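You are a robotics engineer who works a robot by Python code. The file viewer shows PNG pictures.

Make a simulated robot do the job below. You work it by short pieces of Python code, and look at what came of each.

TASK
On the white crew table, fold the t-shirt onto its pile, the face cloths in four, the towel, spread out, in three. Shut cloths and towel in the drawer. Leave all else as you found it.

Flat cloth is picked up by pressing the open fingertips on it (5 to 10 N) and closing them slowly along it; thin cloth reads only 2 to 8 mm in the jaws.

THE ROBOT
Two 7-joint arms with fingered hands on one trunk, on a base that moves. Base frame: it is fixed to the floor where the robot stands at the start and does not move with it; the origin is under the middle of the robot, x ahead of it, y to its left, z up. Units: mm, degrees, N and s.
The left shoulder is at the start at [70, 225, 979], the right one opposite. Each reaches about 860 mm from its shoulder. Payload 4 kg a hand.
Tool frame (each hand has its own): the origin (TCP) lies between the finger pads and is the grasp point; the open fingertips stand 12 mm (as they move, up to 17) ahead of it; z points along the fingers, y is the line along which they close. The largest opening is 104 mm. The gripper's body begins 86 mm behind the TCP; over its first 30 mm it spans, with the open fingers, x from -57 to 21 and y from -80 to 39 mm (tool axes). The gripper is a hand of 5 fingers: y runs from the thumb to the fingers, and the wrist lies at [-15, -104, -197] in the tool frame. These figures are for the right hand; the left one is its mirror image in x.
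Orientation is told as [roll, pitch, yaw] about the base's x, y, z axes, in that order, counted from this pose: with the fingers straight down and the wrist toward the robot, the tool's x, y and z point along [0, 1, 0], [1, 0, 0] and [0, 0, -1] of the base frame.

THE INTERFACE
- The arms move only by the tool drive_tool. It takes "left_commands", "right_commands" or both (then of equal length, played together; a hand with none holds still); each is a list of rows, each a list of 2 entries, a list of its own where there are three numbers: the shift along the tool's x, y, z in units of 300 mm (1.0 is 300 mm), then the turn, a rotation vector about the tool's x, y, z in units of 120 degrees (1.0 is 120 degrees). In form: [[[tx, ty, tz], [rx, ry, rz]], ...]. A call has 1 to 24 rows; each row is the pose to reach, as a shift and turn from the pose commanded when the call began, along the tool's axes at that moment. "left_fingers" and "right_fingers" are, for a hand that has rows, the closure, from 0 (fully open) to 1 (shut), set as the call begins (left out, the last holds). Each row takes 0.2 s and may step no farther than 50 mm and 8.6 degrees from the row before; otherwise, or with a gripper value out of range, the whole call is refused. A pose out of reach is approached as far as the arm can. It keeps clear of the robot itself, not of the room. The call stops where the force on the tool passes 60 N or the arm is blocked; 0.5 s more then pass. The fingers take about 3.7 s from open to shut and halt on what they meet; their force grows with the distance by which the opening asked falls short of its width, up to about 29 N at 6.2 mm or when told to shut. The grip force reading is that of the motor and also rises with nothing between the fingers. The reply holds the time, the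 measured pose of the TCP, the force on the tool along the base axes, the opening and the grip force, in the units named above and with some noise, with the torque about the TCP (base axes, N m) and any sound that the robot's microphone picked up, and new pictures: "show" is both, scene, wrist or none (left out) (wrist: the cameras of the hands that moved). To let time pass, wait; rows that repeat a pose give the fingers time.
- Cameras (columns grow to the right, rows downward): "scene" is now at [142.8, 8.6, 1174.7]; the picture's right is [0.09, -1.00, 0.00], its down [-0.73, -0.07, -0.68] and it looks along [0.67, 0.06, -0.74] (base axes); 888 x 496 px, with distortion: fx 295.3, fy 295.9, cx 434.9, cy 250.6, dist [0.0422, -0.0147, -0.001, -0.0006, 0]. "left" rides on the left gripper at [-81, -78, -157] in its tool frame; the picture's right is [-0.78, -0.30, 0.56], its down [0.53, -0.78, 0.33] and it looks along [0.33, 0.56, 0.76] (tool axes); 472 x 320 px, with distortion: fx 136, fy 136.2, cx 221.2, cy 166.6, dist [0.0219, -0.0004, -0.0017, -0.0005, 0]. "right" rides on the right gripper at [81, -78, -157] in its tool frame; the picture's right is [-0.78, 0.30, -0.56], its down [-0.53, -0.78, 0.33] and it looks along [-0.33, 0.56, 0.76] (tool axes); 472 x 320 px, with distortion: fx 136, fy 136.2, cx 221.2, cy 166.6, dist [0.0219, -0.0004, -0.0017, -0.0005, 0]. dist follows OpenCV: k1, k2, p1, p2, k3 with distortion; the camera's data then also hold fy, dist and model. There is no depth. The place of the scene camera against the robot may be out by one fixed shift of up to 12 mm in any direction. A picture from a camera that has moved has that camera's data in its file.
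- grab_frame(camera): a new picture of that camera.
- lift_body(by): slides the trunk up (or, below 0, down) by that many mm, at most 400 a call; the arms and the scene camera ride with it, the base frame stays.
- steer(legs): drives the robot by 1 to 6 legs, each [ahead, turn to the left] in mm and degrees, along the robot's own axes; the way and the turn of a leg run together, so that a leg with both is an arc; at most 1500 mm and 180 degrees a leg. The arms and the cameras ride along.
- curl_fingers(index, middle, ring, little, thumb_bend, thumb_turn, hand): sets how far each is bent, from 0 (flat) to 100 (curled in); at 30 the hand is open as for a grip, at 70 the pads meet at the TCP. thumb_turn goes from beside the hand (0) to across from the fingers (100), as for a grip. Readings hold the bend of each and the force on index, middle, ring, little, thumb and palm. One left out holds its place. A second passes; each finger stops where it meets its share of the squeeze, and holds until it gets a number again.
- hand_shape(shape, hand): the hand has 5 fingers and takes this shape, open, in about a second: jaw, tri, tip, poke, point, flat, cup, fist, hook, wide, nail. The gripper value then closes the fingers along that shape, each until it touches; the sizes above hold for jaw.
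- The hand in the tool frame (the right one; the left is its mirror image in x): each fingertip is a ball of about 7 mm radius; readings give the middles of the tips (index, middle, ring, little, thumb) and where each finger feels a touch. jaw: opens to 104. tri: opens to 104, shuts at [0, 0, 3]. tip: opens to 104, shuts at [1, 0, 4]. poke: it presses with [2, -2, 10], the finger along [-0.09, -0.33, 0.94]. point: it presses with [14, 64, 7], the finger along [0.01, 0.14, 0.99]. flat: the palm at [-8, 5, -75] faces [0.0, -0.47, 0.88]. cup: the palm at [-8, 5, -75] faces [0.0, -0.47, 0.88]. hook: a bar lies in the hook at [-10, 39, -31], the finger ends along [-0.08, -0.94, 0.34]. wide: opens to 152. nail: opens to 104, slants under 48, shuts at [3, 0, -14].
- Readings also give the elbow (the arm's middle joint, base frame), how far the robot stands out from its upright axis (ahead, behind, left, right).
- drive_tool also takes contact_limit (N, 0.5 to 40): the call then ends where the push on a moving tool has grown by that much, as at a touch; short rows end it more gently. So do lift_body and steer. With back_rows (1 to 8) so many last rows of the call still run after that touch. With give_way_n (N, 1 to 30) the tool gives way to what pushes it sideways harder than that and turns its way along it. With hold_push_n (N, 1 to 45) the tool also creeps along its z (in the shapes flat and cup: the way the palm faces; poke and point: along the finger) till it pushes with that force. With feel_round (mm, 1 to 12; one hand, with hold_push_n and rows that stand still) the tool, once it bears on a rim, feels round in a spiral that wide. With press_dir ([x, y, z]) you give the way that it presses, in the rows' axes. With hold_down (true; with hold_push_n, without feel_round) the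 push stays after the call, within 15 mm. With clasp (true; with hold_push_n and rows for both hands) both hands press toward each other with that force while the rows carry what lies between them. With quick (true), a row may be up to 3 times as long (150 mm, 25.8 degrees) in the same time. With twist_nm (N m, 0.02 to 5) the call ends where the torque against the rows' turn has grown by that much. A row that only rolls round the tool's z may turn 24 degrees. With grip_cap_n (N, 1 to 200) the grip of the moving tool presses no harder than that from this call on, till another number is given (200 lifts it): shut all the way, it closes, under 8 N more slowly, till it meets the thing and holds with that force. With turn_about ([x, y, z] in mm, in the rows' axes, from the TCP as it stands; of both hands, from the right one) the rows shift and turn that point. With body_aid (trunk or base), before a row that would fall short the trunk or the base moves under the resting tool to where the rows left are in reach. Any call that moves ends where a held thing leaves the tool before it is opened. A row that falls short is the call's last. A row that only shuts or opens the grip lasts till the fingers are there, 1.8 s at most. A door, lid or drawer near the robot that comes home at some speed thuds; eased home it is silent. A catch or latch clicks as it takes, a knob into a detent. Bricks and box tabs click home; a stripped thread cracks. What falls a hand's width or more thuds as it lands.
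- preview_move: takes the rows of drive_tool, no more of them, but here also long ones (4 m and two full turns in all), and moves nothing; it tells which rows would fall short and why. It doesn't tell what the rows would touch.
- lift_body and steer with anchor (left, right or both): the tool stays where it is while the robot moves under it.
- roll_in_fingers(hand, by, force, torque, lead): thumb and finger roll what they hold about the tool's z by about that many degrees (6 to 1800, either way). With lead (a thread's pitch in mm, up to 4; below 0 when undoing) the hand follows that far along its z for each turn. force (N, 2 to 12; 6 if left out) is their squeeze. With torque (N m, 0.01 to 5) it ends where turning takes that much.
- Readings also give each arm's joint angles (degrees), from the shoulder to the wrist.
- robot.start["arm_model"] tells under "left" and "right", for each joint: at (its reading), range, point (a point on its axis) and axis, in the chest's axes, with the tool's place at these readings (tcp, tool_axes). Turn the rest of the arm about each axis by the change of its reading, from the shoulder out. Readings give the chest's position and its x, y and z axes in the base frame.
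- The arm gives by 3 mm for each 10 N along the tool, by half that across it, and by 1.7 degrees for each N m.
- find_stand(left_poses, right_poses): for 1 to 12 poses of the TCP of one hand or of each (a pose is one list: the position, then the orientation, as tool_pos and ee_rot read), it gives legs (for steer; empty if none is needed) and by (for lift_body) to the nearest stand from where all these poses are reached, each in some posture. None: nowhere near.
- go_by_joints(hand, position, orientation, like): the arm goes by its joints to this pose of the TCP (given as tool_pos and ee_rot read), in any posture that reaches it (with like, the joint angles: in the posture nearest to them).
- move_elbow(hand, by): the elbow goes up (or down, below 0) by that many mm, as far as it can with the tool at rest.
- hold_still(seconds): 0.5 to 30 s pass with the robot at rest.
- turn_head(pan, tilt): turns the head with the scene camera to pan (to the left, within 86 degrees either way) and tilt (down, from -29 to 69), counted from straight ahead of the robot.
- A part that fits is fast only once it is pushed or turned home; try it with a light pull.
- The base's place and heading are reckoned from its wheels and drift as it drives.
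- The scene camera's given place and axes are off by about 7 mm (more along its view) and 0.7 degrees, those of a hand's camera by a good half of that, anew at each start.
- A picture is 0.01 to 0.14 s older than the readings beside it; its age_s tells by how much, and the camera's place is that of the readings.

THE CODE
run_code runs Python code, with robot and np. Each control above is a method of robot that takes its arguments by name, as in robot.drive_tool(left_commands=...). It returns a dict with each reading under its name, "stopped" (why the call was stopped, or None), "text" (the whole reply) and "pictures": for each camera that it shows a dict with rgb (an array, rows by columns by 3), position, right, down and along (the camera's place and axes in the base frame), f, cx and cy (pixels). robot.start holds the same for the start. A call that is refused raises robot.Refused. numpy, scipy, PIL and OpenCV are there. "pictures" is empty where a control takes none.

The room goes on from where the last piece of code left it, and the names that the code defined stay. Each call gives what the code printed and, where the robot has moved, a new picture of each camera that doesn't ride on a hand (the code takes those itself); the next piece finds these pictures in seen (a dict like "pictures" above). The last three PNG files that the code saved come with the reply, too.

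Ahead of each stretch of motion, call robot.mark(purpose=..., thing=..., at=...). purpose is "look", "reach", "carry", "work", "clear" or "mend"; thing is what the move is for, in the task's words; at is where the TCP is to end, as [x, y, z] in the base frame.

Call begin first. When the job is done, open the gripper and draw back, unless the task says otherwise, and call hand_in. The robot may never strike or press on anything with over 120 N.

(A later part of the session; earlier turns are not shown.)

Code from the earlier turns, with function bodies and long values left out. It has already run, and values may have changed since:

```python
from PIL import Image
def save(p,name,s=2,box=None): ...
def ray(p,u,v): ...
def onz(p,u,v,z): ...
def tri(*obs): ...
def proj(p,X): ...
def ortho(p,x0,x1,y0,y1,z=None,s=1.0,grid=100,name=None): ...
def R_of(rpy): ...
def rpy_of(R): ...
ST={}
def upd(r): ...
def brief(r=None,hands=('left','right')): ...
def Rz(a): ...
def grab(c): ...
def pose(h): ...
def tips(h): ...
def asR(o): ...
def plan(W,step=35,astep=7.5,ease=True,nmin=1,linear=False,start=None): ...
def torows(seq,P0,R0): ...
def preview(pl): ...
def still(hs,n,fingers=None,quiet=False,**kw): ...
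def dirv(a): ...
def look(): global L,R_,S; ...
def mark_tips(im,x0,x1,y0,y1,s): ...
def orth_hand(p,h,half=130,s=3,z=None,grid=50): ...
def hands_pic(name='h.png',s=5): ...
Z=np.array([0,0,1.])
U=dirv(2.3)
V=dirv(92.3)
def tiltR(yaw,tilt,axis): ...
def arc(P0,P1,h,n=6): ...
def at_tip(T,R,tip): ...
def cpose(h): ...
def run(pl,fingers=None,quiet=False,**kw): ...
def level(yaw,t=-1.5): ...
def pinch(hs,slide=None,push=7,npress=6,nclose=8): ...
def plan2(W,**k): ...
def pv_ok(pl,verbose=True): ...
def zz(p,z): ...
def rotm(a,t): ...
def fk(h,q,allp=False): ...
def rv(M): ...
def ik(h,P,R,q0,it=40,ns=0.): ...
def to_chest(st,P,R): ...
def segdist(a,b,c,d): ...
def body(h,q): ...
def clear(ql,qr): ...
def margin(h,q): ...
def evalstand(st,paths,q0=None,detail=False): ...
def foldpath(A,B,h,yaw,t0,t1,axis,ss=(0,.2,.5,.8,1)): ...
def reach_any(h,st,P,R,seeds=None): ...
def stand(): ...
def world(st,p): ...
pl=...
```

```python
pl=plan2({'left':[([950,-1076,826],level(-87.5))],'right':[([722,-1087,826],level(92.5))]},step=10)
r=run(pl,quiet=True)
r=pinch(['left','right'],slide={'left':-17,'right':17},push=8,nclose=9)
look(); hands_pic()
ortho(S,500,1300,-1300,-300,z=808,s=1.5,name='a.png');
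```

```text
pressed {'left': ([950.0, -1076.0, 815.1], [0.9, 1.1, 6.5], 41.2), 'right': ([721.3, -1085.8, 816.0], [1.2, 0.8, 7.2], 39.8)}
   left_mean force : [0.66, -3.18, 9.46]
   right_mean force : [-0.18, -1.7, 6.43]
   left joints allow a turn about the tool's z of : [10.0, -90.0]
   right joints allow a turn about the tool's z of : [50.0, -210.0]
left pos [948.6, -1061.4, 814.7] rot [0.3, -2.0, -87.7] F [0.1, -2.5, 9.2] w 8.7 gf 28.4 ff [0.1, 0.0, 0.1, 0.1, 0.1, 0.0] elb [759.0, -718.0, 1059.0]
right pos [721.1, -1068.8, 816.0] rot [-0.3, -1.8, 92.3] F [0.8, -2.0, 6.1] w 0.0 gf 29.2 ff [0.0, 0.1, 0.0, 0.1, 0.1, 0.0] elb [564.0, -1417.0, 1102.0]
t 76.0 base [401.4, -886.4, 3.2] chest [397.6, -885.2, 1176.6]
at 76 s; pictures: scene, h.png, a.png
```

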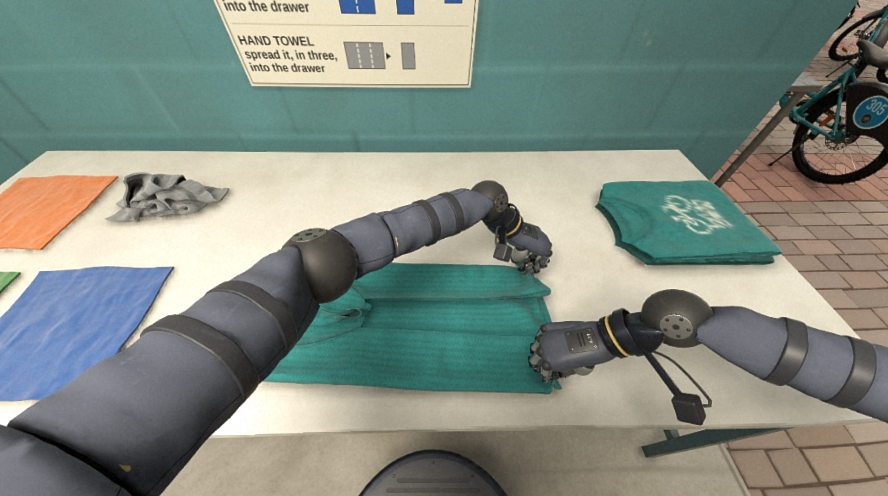

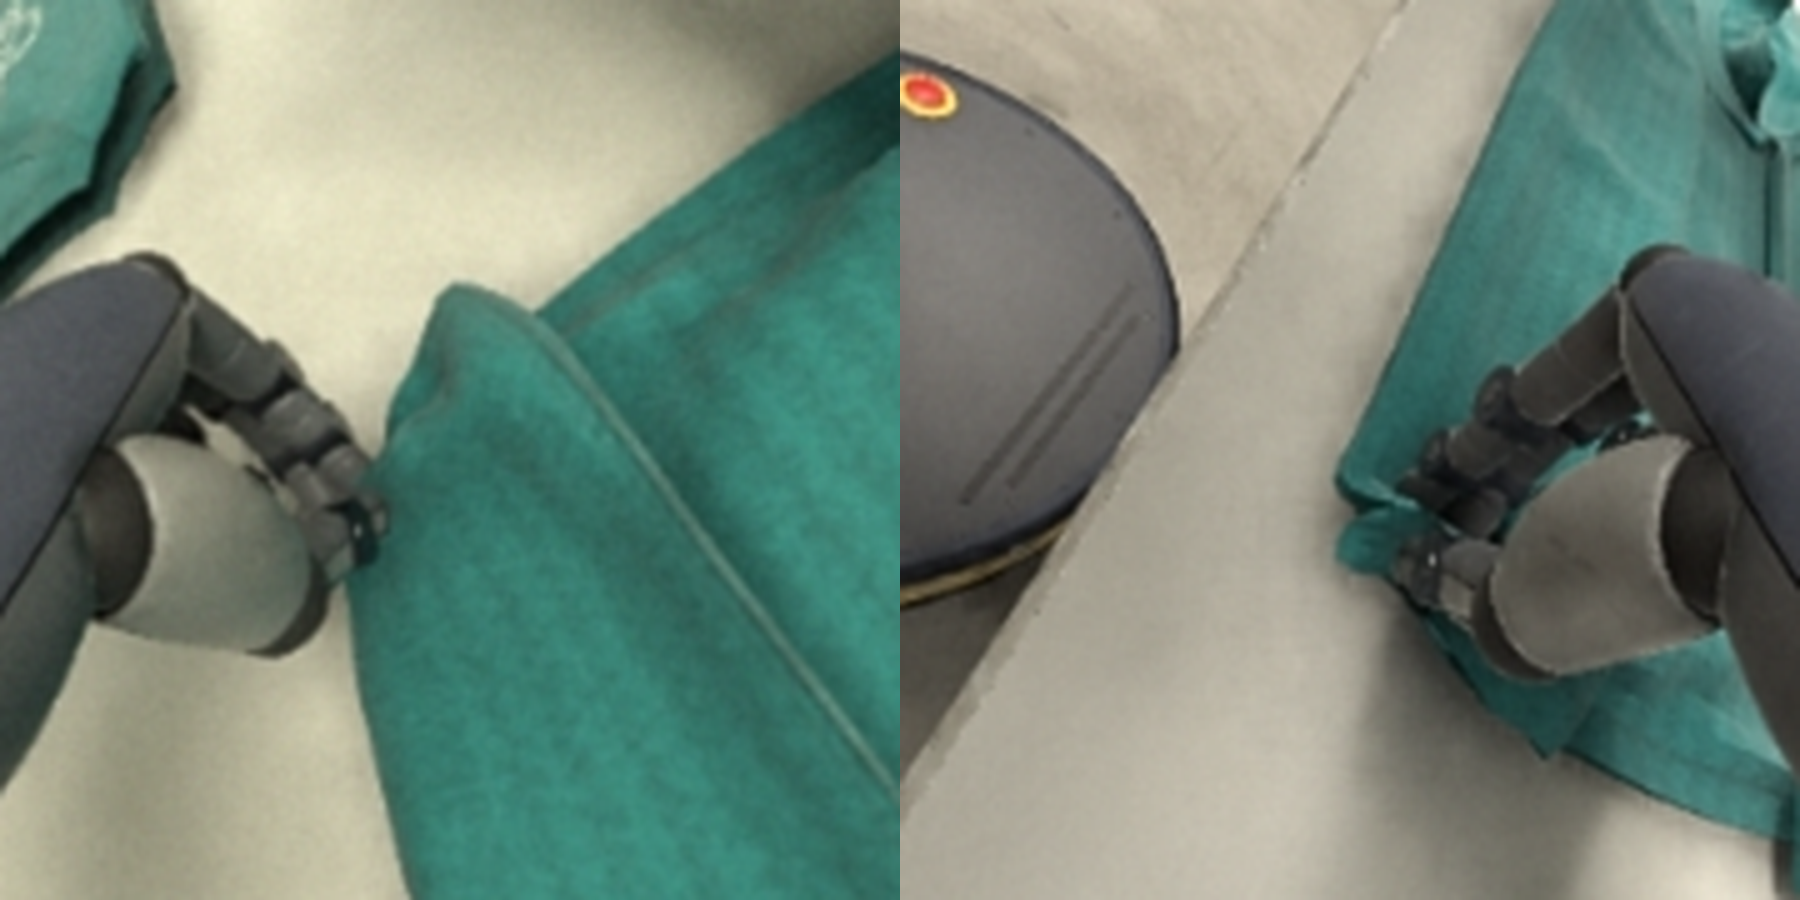

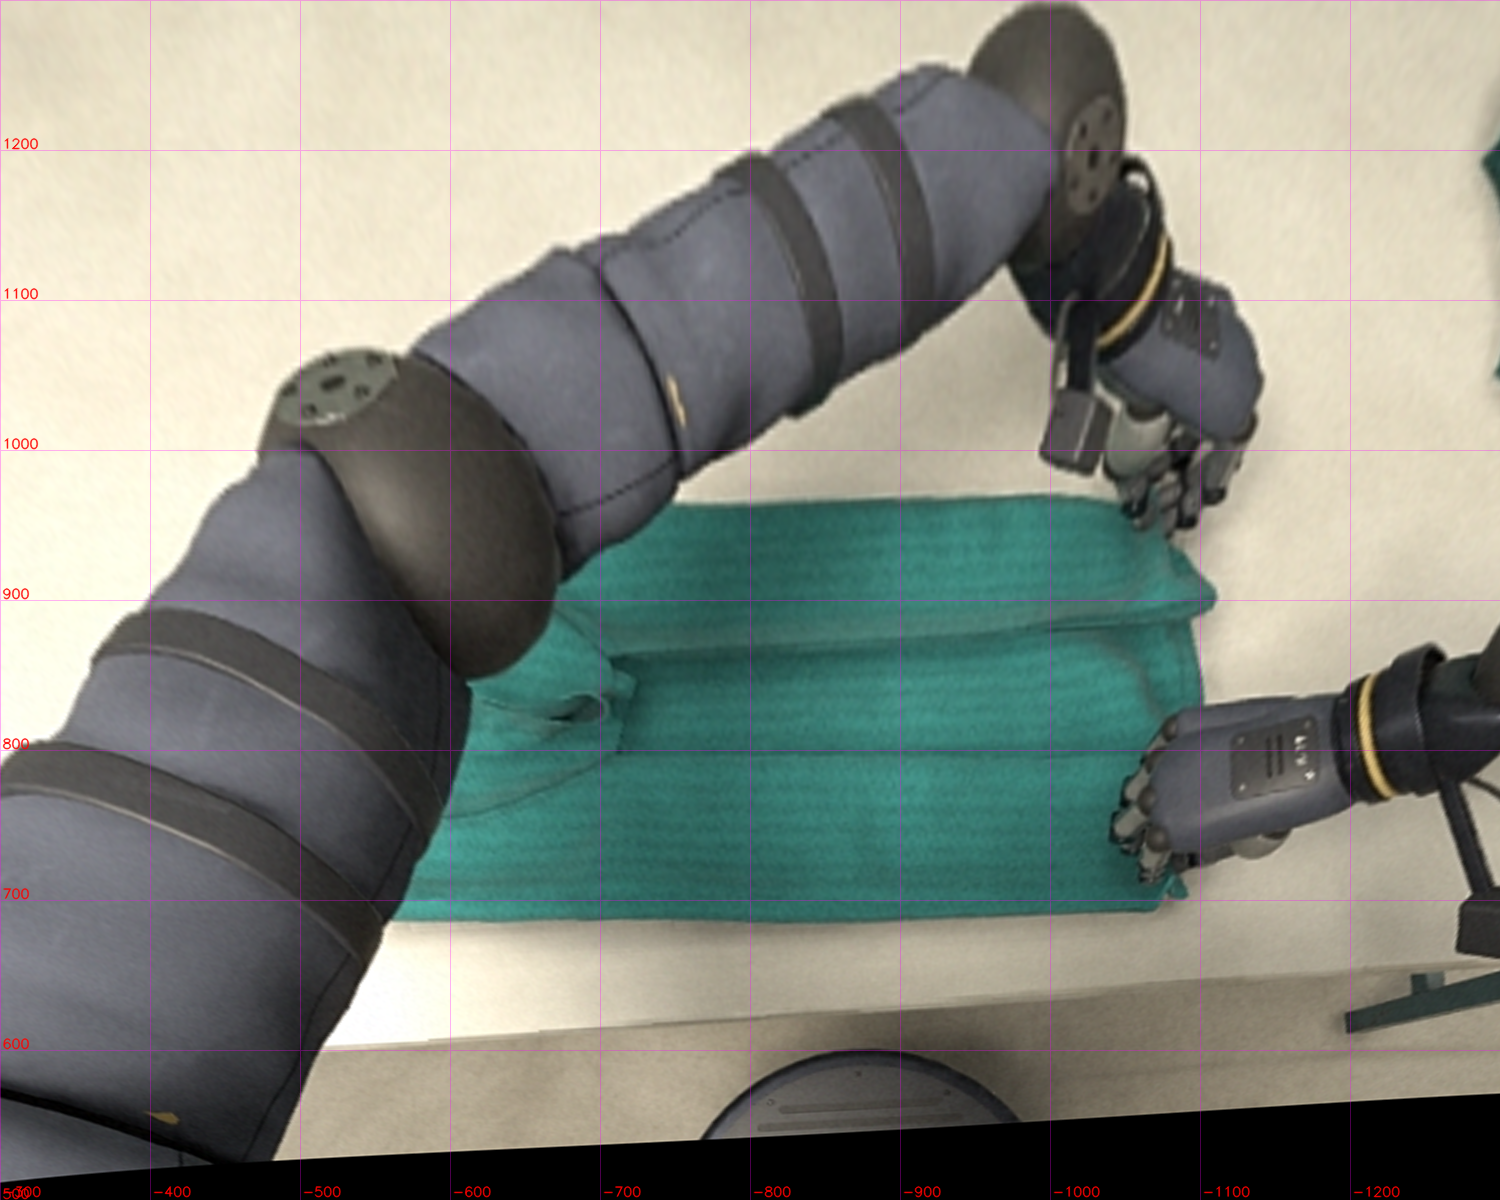

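```python
AL,_=pose('left'); AR,_=pose('right')
BL=np.array([932,-500,846.]); BR=np.array([708,-508,846.])
def fp(s):
    h=215*np.sin(np.pi*s)
    return {'left':(AL+(BL-AL)*s+Z*h,tiltR(-87.5,-22*s,U)),'right':(AR+(BR-AR)*s+Z*h,tiltR(92.5,0,U))}
def fplan(ss,**k): return plan2({h:[fp(s)[h] for s in ss] for h in('left','right')},**k)
print(rpy_of(fp(1)['left'][1]),fp(1)['left'][1][:,2])
robot.mark(purpose='work',thing='t-shirt',at=BL.tolist())
pl=fplan([.05,.1,.16],step=26)
pv_ok(fplan(np.arange(.05,.81,.05),step=35))
if pv_ok(pl):
    r=run(pl); look(); hands_pic()
```

```text
[-8.08050275e-02 -2.19998590e+01 -8.74842932e+01] [ 0.01503363 -0.37430481 -0.92718385]
   left joints allow a turn about the tool's z of : [50.0, -160.0]
   right joints allow a turn about the tool's z of : [10.0, -200.0]
left pos [946.8, -969.6, 924.8] rot [-0.2, -2.9, -87.6] F [-0.8, 0.3, -0.7] w 3.7 gf 29.2 ff [0.0, 0.0, 0.0, 0.0, 0.0, 0.0] elb [775.0, -604.0, 1105.0]
right pos [719.2, -979.4, 925.4] rot [0.3, -0.2, 92.8] F [-0.2, -0.1, -2.6] w 0.0 gf 28.9 ff [0.0, 0.1, 0.0, 0.1, 0.0, 0.1] elb [645.0, -1375.0, 1076.0]
t 78.4 base [401.3, -886.4, 3.1] chest [399.1, -885.5, 1176.7]
at 79 s; pictures: scene, h.png
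```

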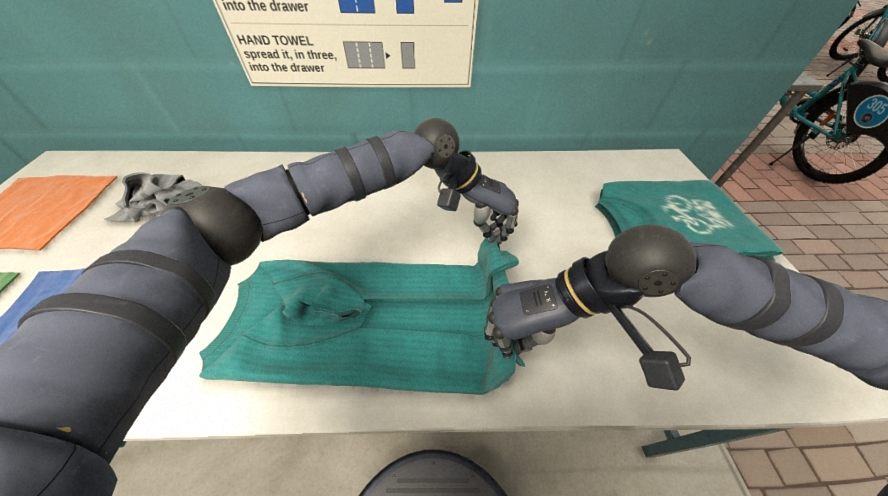

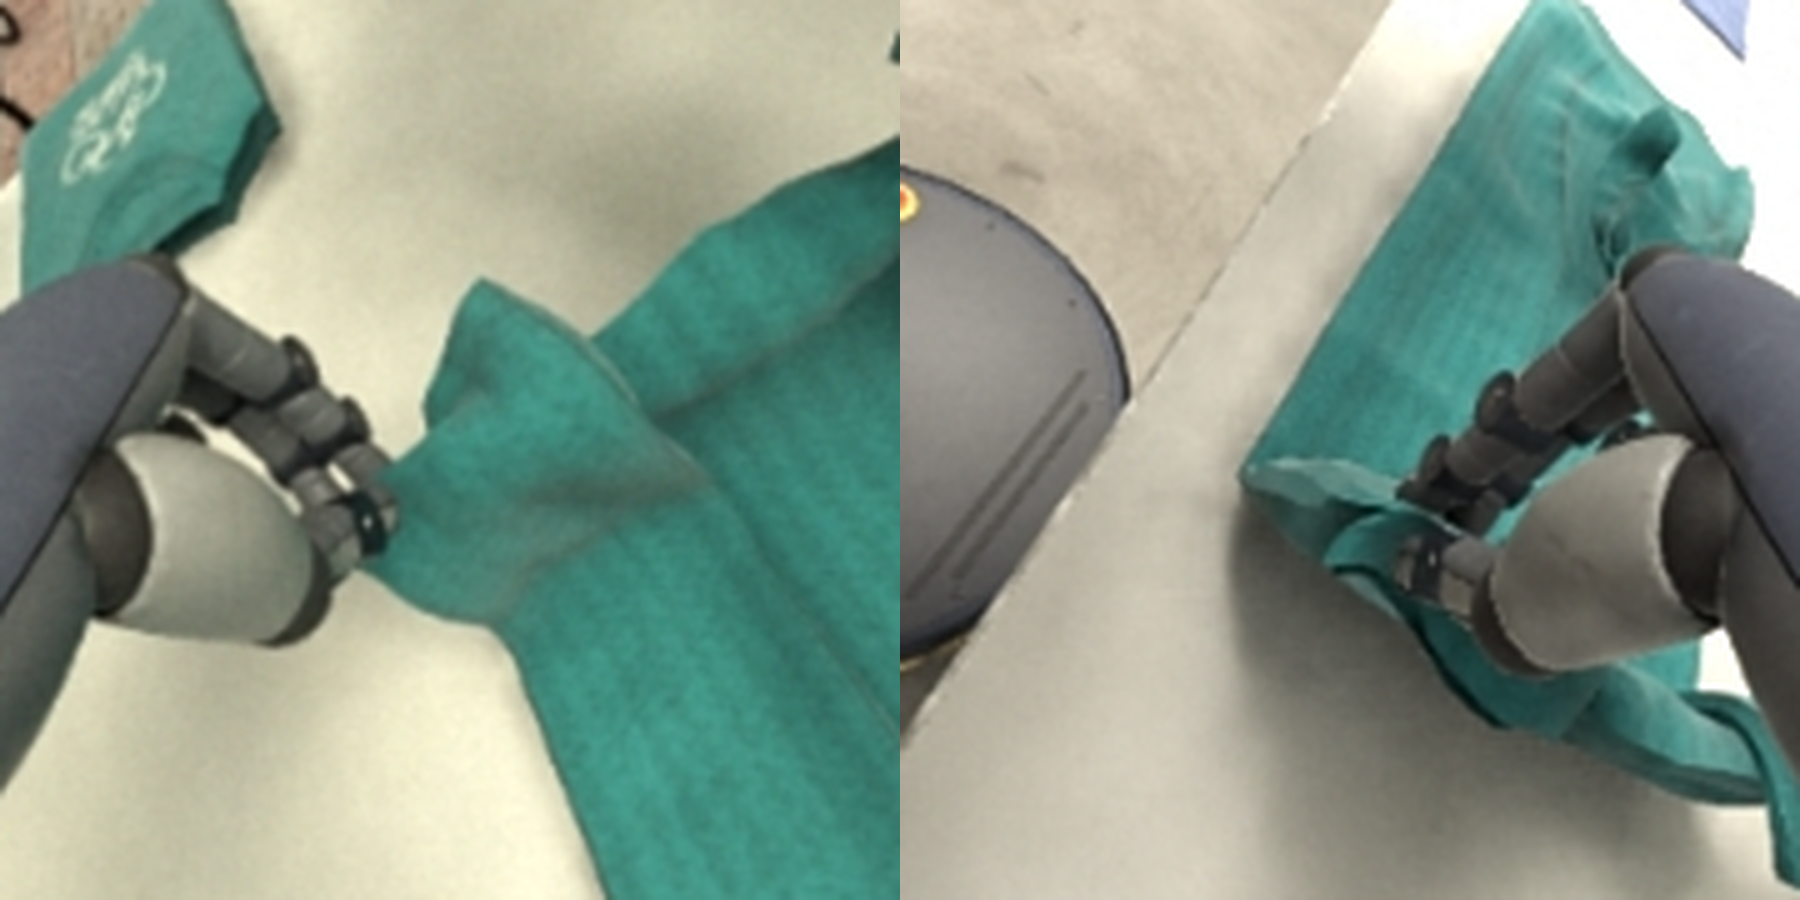

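```python
pl=fplan(np.arange(.2,.801,.05),step=30)
if pv_ok(pl):
    r=run(pl); look(); hands_pic(); save(S,'s.png')
    print(ST['left_joint angles'],ST['right_joint angles'])
    print(pv_ok(fplan([.85,.9,.95,1],step=25)))
```

```text
left joints allow a turn about the tool's z of : [100.0, -230.0]
   right joints allow a turn about the tool's z of : [60.0, -60.0]
left pos [934.8, -612.1, 965.2] rot [0.1, -17.6, -87.4] F [0.6, -1.0, -1.7] w 3.2 gf 28.9 ff [0.0, 0.0, 0.0, 0.0, 0.0, 0.1] elb [638.0, -393.0, 1096.0]
right pos [712.7, -620.1, 964.2] rot [0.1, 0.4, 92.4] F [-0.5, -1.0, -1.3] w 0.0 gf 28.7 ff [0.0, 0.0, 0.0, 0.0, 0.0, 0.0] elb [799.0, -1025.0, 1139.0]
t 82.4 base [401.4, -886.4, 3.1] chest [399.3, -885.5, 1176.6]
[64.8, 53.2, -59.2, 75.9, 125.4, -79.5, -75.1] [83.1, -7.7, -86.9, 95.9, 74.2, -59.2, 16.1]
PREVIEW: right hand would fall short: row 6, 7, 8 (row 6: the arm would meet the robot's body; short by 21.0 mm and 0.0 degrees; no clear posture reaches the last pose from here; it does with the tool turned by [15.0, 1.0, 0.0] degrees about the base axes; with body_aid the robot looks for a place from which the rows are in reach)
False
at 83 s; pictures: scene, h.png, s.png
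```

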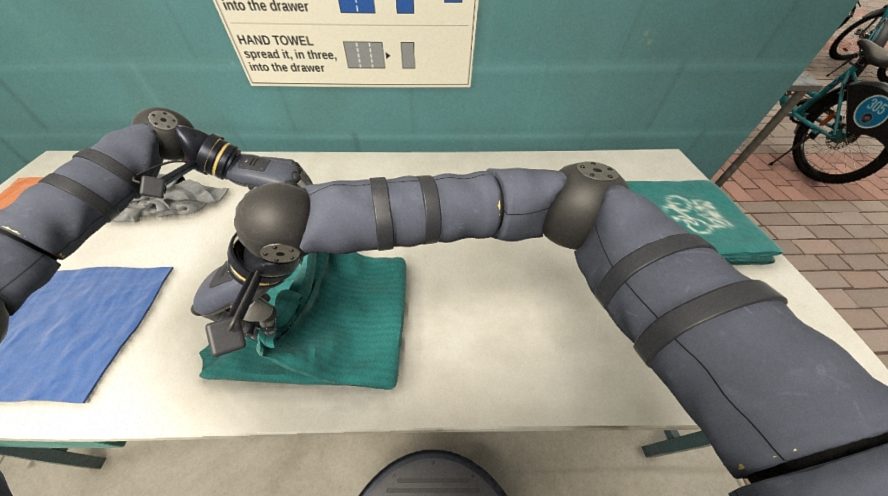

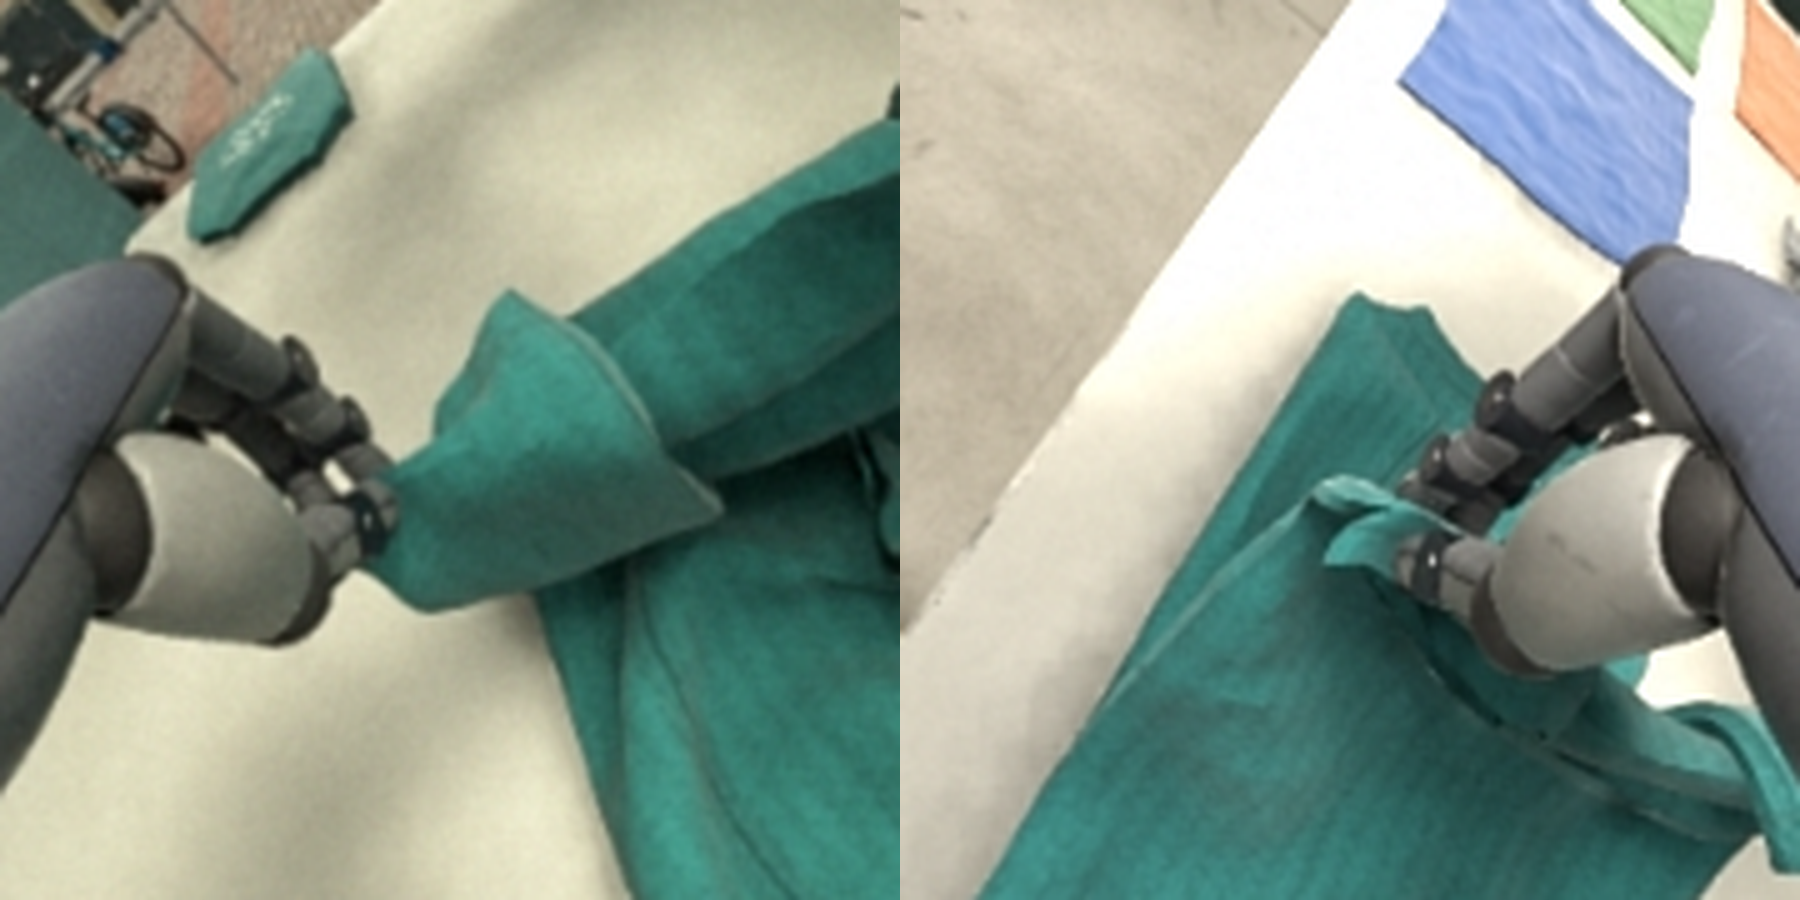

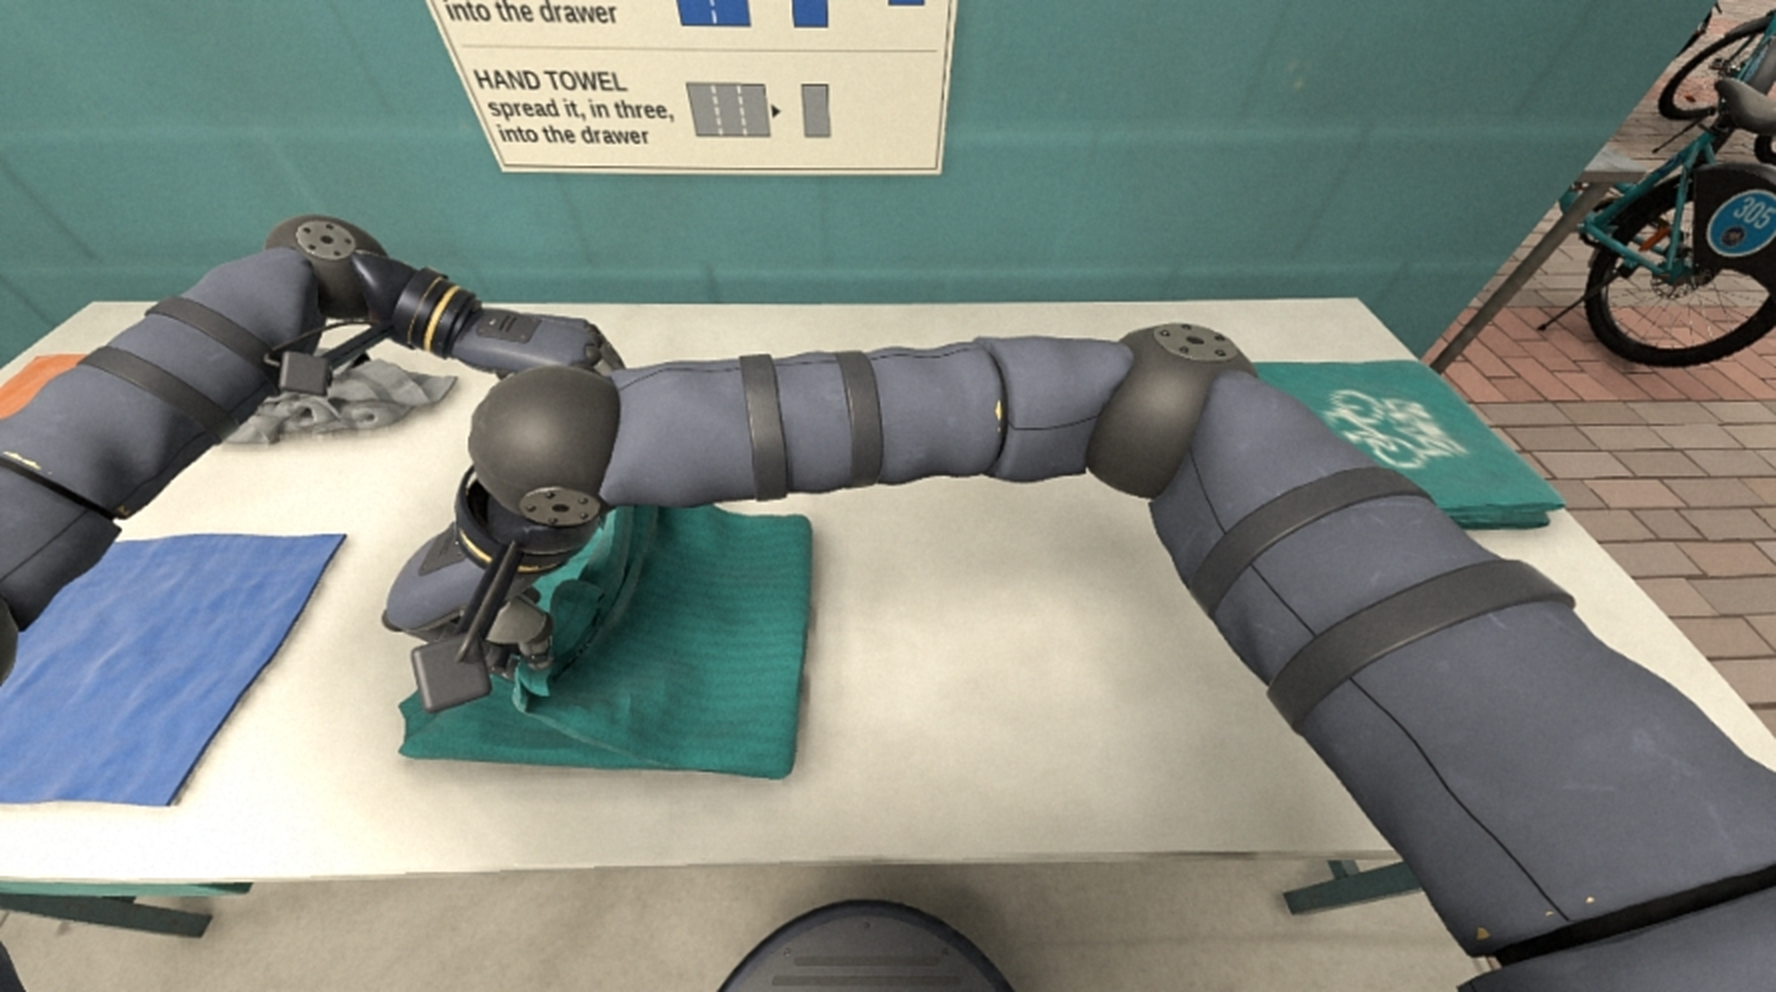

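```python
q0={h:ST[h+'_joint angles'] for h in('left','right')}
paths={'left':[(fp(.8)['left'][0],tiltR(-87.5,-17,U)),(BL,tiltR(-87.5,-12,U)),(BL+[0,80,-15],tiltR(-87.5,14,U))],'right':[fp(.8)['right'],(BR,tiltR(92.5,4,U)),(BR+[0,85,-15],tiltR(92.5,16,U))]}
for hd in (12,15,17,20,24):
    e=evalstand((399,-885,hd,1177),paths,q0,detail=True); print(hd,e[:2], None if e[0] is None else {h:[q.round().tolist() for q in e[2][h][1:]] for h in paths})
```

```text
12 (None, ('right', 2, 48)) None
15 (2, 55) {'left': [[69.0, 27.0, -66.0, 30.0, 117.0, -92.0, -105.0], [74.0, 30.0, -77.0, 36.0, 101.0, -84.0, -99.0]], 'right': [[71.0, -11.0, -96.0, 78.0, 59.0, -45.0, 19.0], [64.0, -21.0, -94.0, 59.0, 59.0, -29.0, 10.0]]}
17 (5, 49) {'left': [[71.0, 21.0, -67.0, 23.0, 116.0, -94.0, -108.0], [75.0, 25.0, -79.0, 31.0, 102.0, -85.0, -102.0]], 'right': [[71.0, -9.0, -96.0, 80.0, 58.0, -45.0, 22.0], [65.0, -18.0, -95.0, 61.0, 56.0, -29.0, 14.0]]}
20 (None, ('left', 1, 4)) None
24 (None, ('left', 1, 18)) None
at 83 s; pictures: none, as the robot has not moved
```

```python
r=upd(robot.steer(legs=[[0,13]],anchor='both')); brief(r)
def fp(s):
    h=215*np.sin(np.pi*s)
    return {'left':(AL+(BL-AL)*s+Z*h,tiltR(-87.5,-17+7*(s-.8)/.2,U)),'right':(AR+(BR-AR)*s+Z*h,tiltR(92.5,4*(s-.8)/.2,U))}
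pl=fplan([.85,.9,.95,1],step=25)
if pv_ok(pl):
    r=run(pl); look(); hands_pic(); ortho(S,500,1300,-1200,-200,z=815,s=1.5,name='a.png');
```

```text
left pos [935.3, -613.4, 965.5] rot [0.0, -17.6, -87.5] F [0.7, 0.4, -1.1] w 3.2 gf 28.9 ff [0.0, 0.1, 0.0, 0.0, 0.0, 0.0] elb [635.0, -427.0, 1097.0]
right pos [712.7, -620.2, 964.1] rot [0.1, 0.4, 92.3] F [-1.0, 0.3, -1.6] w 0.0 gf 28.9 ff [0.1, 0.0, 0.0, 0.1, 0.1, 0.0] elb [849.0, -1008.9, 1137.0]
t 85.2 base [402.7, -888.6, 16.1] chest [399.3, -885.3, 1176.6]
   left joints allow a turn about the tool's z of : [10.0, -230.0]
   right joints allow a turn about the tool's z of : [50.0, -50.0]
left pos [931.4, -500.2, 846.0] rot [0.0, -10.0, -87.5] F [-0.7, -1.3, -0.7] w 3.2 gf 29.4 ff [0.0, 0.1, 0.0, 0.0, 0.0, 0.0] elb [647.0, -449.0, 1077.0]
right pos [707.9, -508.5, 846.1] rot [0.0, -3.9, 92.6] F [-0.5, 0.5, -0.4] w 0.0 gf 29.1 ff [0.1, 0.0, 0.0, 0.1, 0.0, 0.0] elb [793.0, -929.0, 1053.0]
t 87.6 base [402.7, -888.6, 16.1] chest [399.0, -885.2, 1177.2]
at 89 s; pictures: scene, h.png, a.png
```

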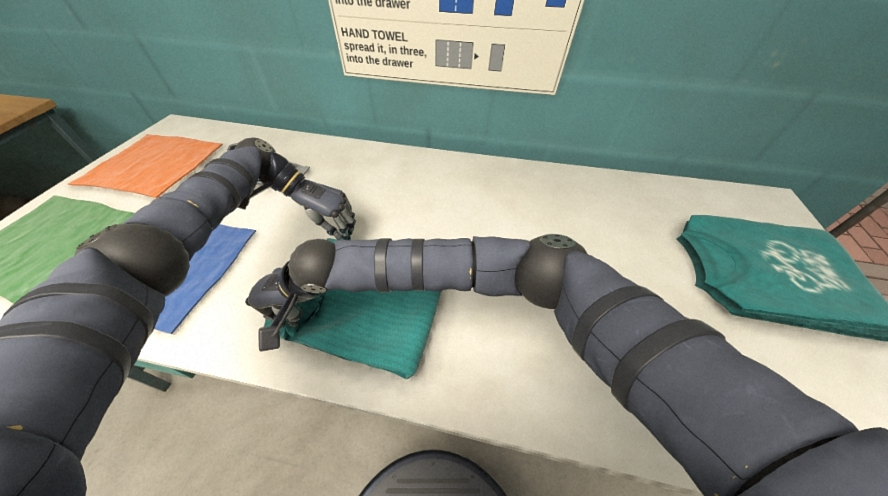

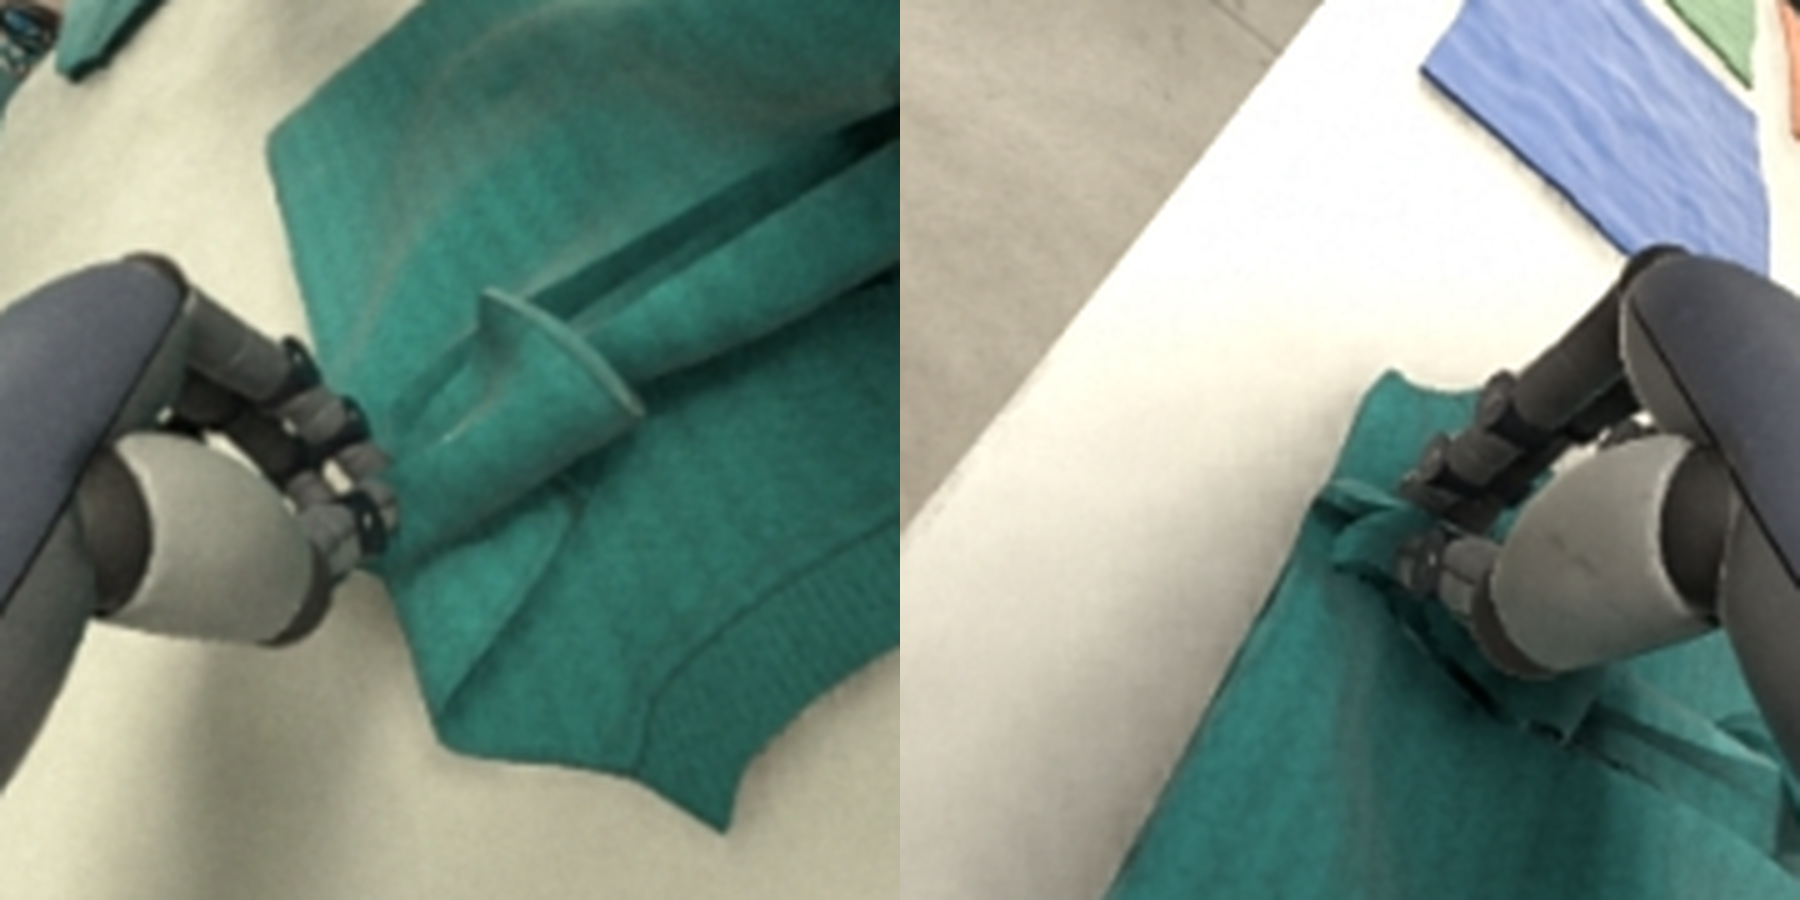

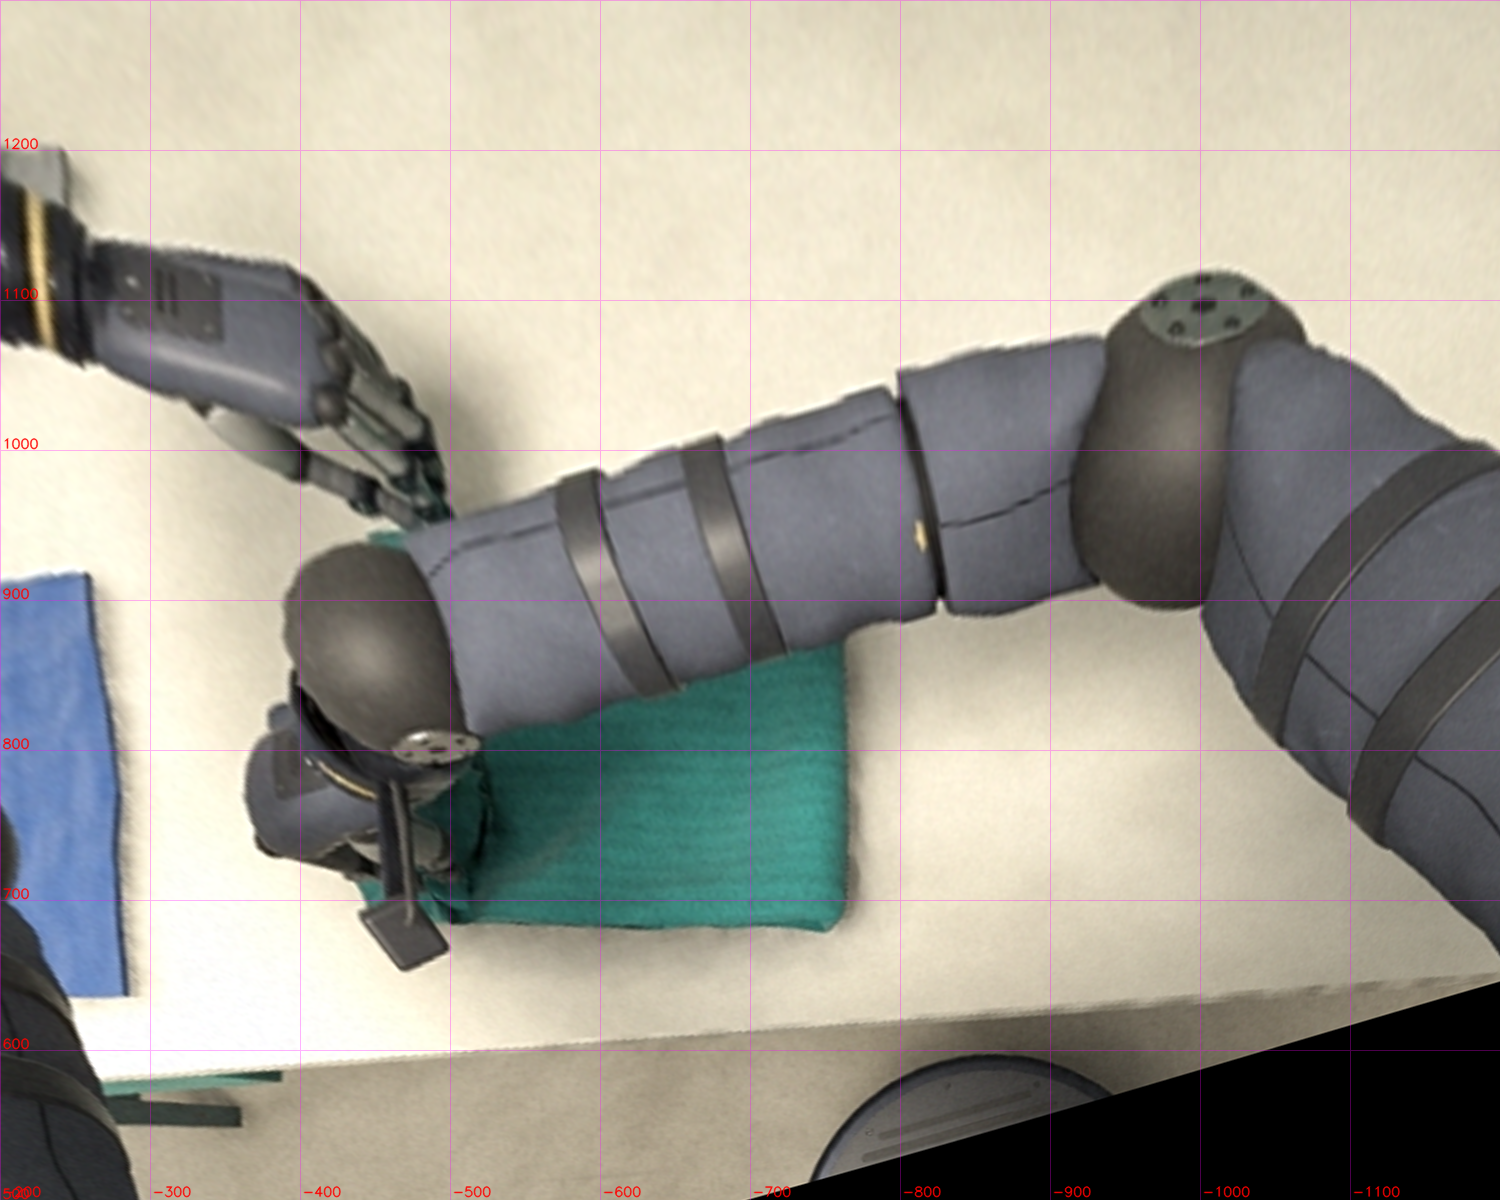

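```python
robot.mark(purpose='clear',thing='t-shirt',at=[930,-475,846])
PL1,_=pose('left');PR1,_=pose('right')
pl=plan2({'left':[(PL1+24*V+1*Z,tiltR(-87.5,6,U))],'right':[(PR1+26*V,tiltR(92.5,14,U))]},step=4,astep=3,ease=False,nmin=8)
if pv_ok(pl):
    r=run(pl,fingers={'left':.5,'right':.5}); look(); hands_pic()
```

```text
left joints allow a turn about the tool's z of : [20.0, -240.0]
   right joints allow a turn about the tool's z of : [40.0, -50.0]
left pos [930.7, -475.9, 847.3] rot [-0.1, 5.8, -87.5] F [-0.9, 0.1, -0.3] w 52.2 gf 0.1 ff [0.0, 0.0, 0.1, 0.1, 0.0, 0.0] elb [637.0, -429.0, 1094.0]
right pos [706.6, -481.8, 846.4] rot [-0.2, -14.2, 92.6] F [-0.8, 0.1, -1.4] w 51.8 gf 0.0 ff [0.1, 0.0, 0.1, 0.1, 0.1, 0.0] elb [786.0, -936.0, 1029.0]
t 91.0 base [402.7, -888.6, 16.1] chest [399.0, -885.0, 1175.7]
at 92 s; pictures: scene, h.png
```

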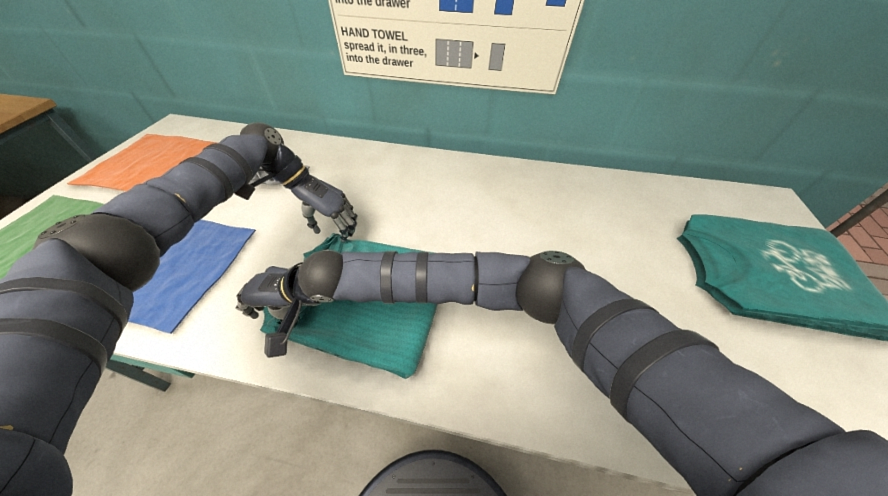

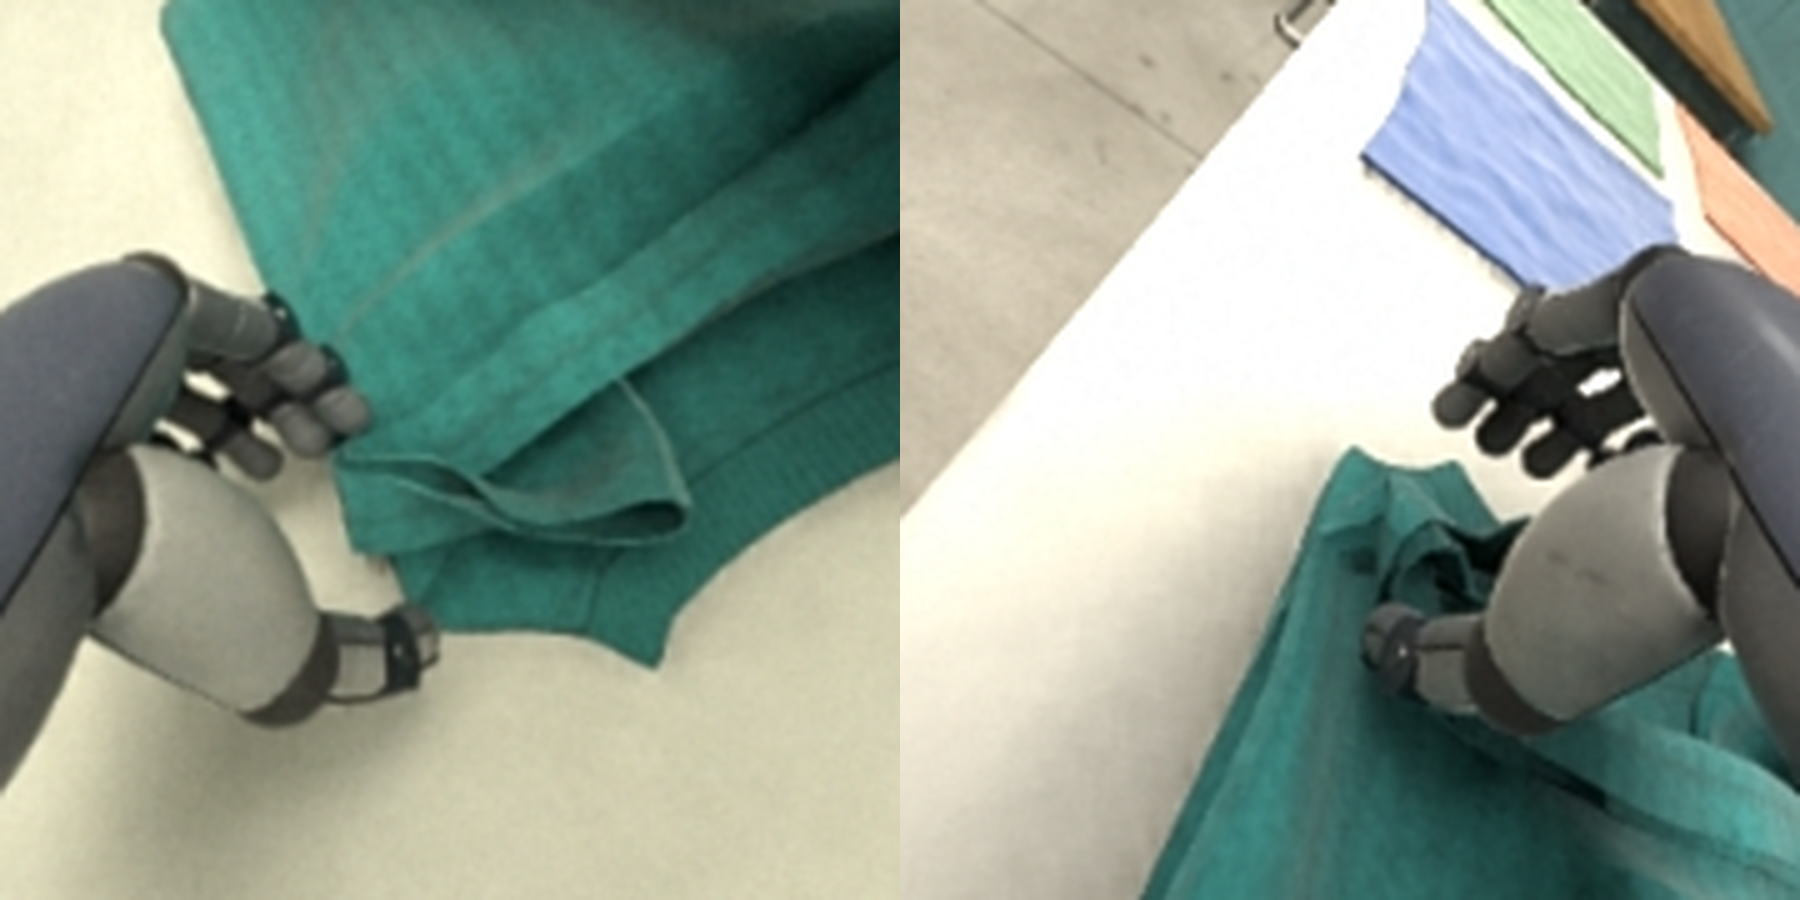

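```python
print(tips('left').round(),tips('right').round())
fl=np.array([2.6,33,4.4]); thr=np.array(ST['right_fingertips'][4])
RLs=tiltR(-87.5,14,U); RRs=tiltR(92.5,20,U)
W={'left':[at_tip([921,-505,829],RLs,fl),at_tip([918,-475,824],RLs,fl),at_tip([917,-446,823],RLs,fl),at_tip([915,-444,885],RLs,fl)],
   'right':[at_tip([720,-520,829],RRs,thr),at_tip([720,-490,825],RRs,thr),at_tip([720,-462,823],RRs,thr),at_tip([722,-466,885],RRs,thr)]}
pl=plan2(W,step=16)
robot.mark(purpose='work',thing='t-shirt',at=W['left'][-1][0].round().tolist())
if pv_ok(pl):
    r=run(pl); look(); save(L,'l.png',3); save(R_,'r.png',3)
```

```text
[[ 926. -508.  840.]
 [ 943. -508.  840.]
 [ 959. -508.  845.]
 [ 974. -510.  856.]
 [ 929. -441.  847.]] [[ 699. -450.  851.]
 [ 715. -449.  851.]
 [ 732. -449.  855.]
 [ 747. -449.  866.]
 [ 708. -515.  834.]]
   left joints allow a turn about the tool's z of : [30.0, -260.0]
   right joints allow a turn about the tool's z of : [30.0, -10.0]
left pos [911.0, -413.0, 897.0] rot [0.1, 14.1, -87.4] F [-0.5, 1.2, -0.9] w 52.0 gf 0.0 ff [0.1, 0.1, 0.0, 0.1, 0.0, 0.1] elb [615.0, -401.0, 1123.0]
right pos [721.5, -435.0, 900.2] rot [0.0, -19.7, 92.5] F [-0.6, 1.9, -2.1] w 51.8 gf 0.1 ff [0.1, 0.0, 0.0, 0.1, 0.0, 0.0] elb [783.0, -907.0, 1058.0]
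t 94.1 base [402.7, -888.6, 16.1] chest [399.2, -885.0, 1176.5]
at 94 s; pictures: scene, l.png, r.png
```

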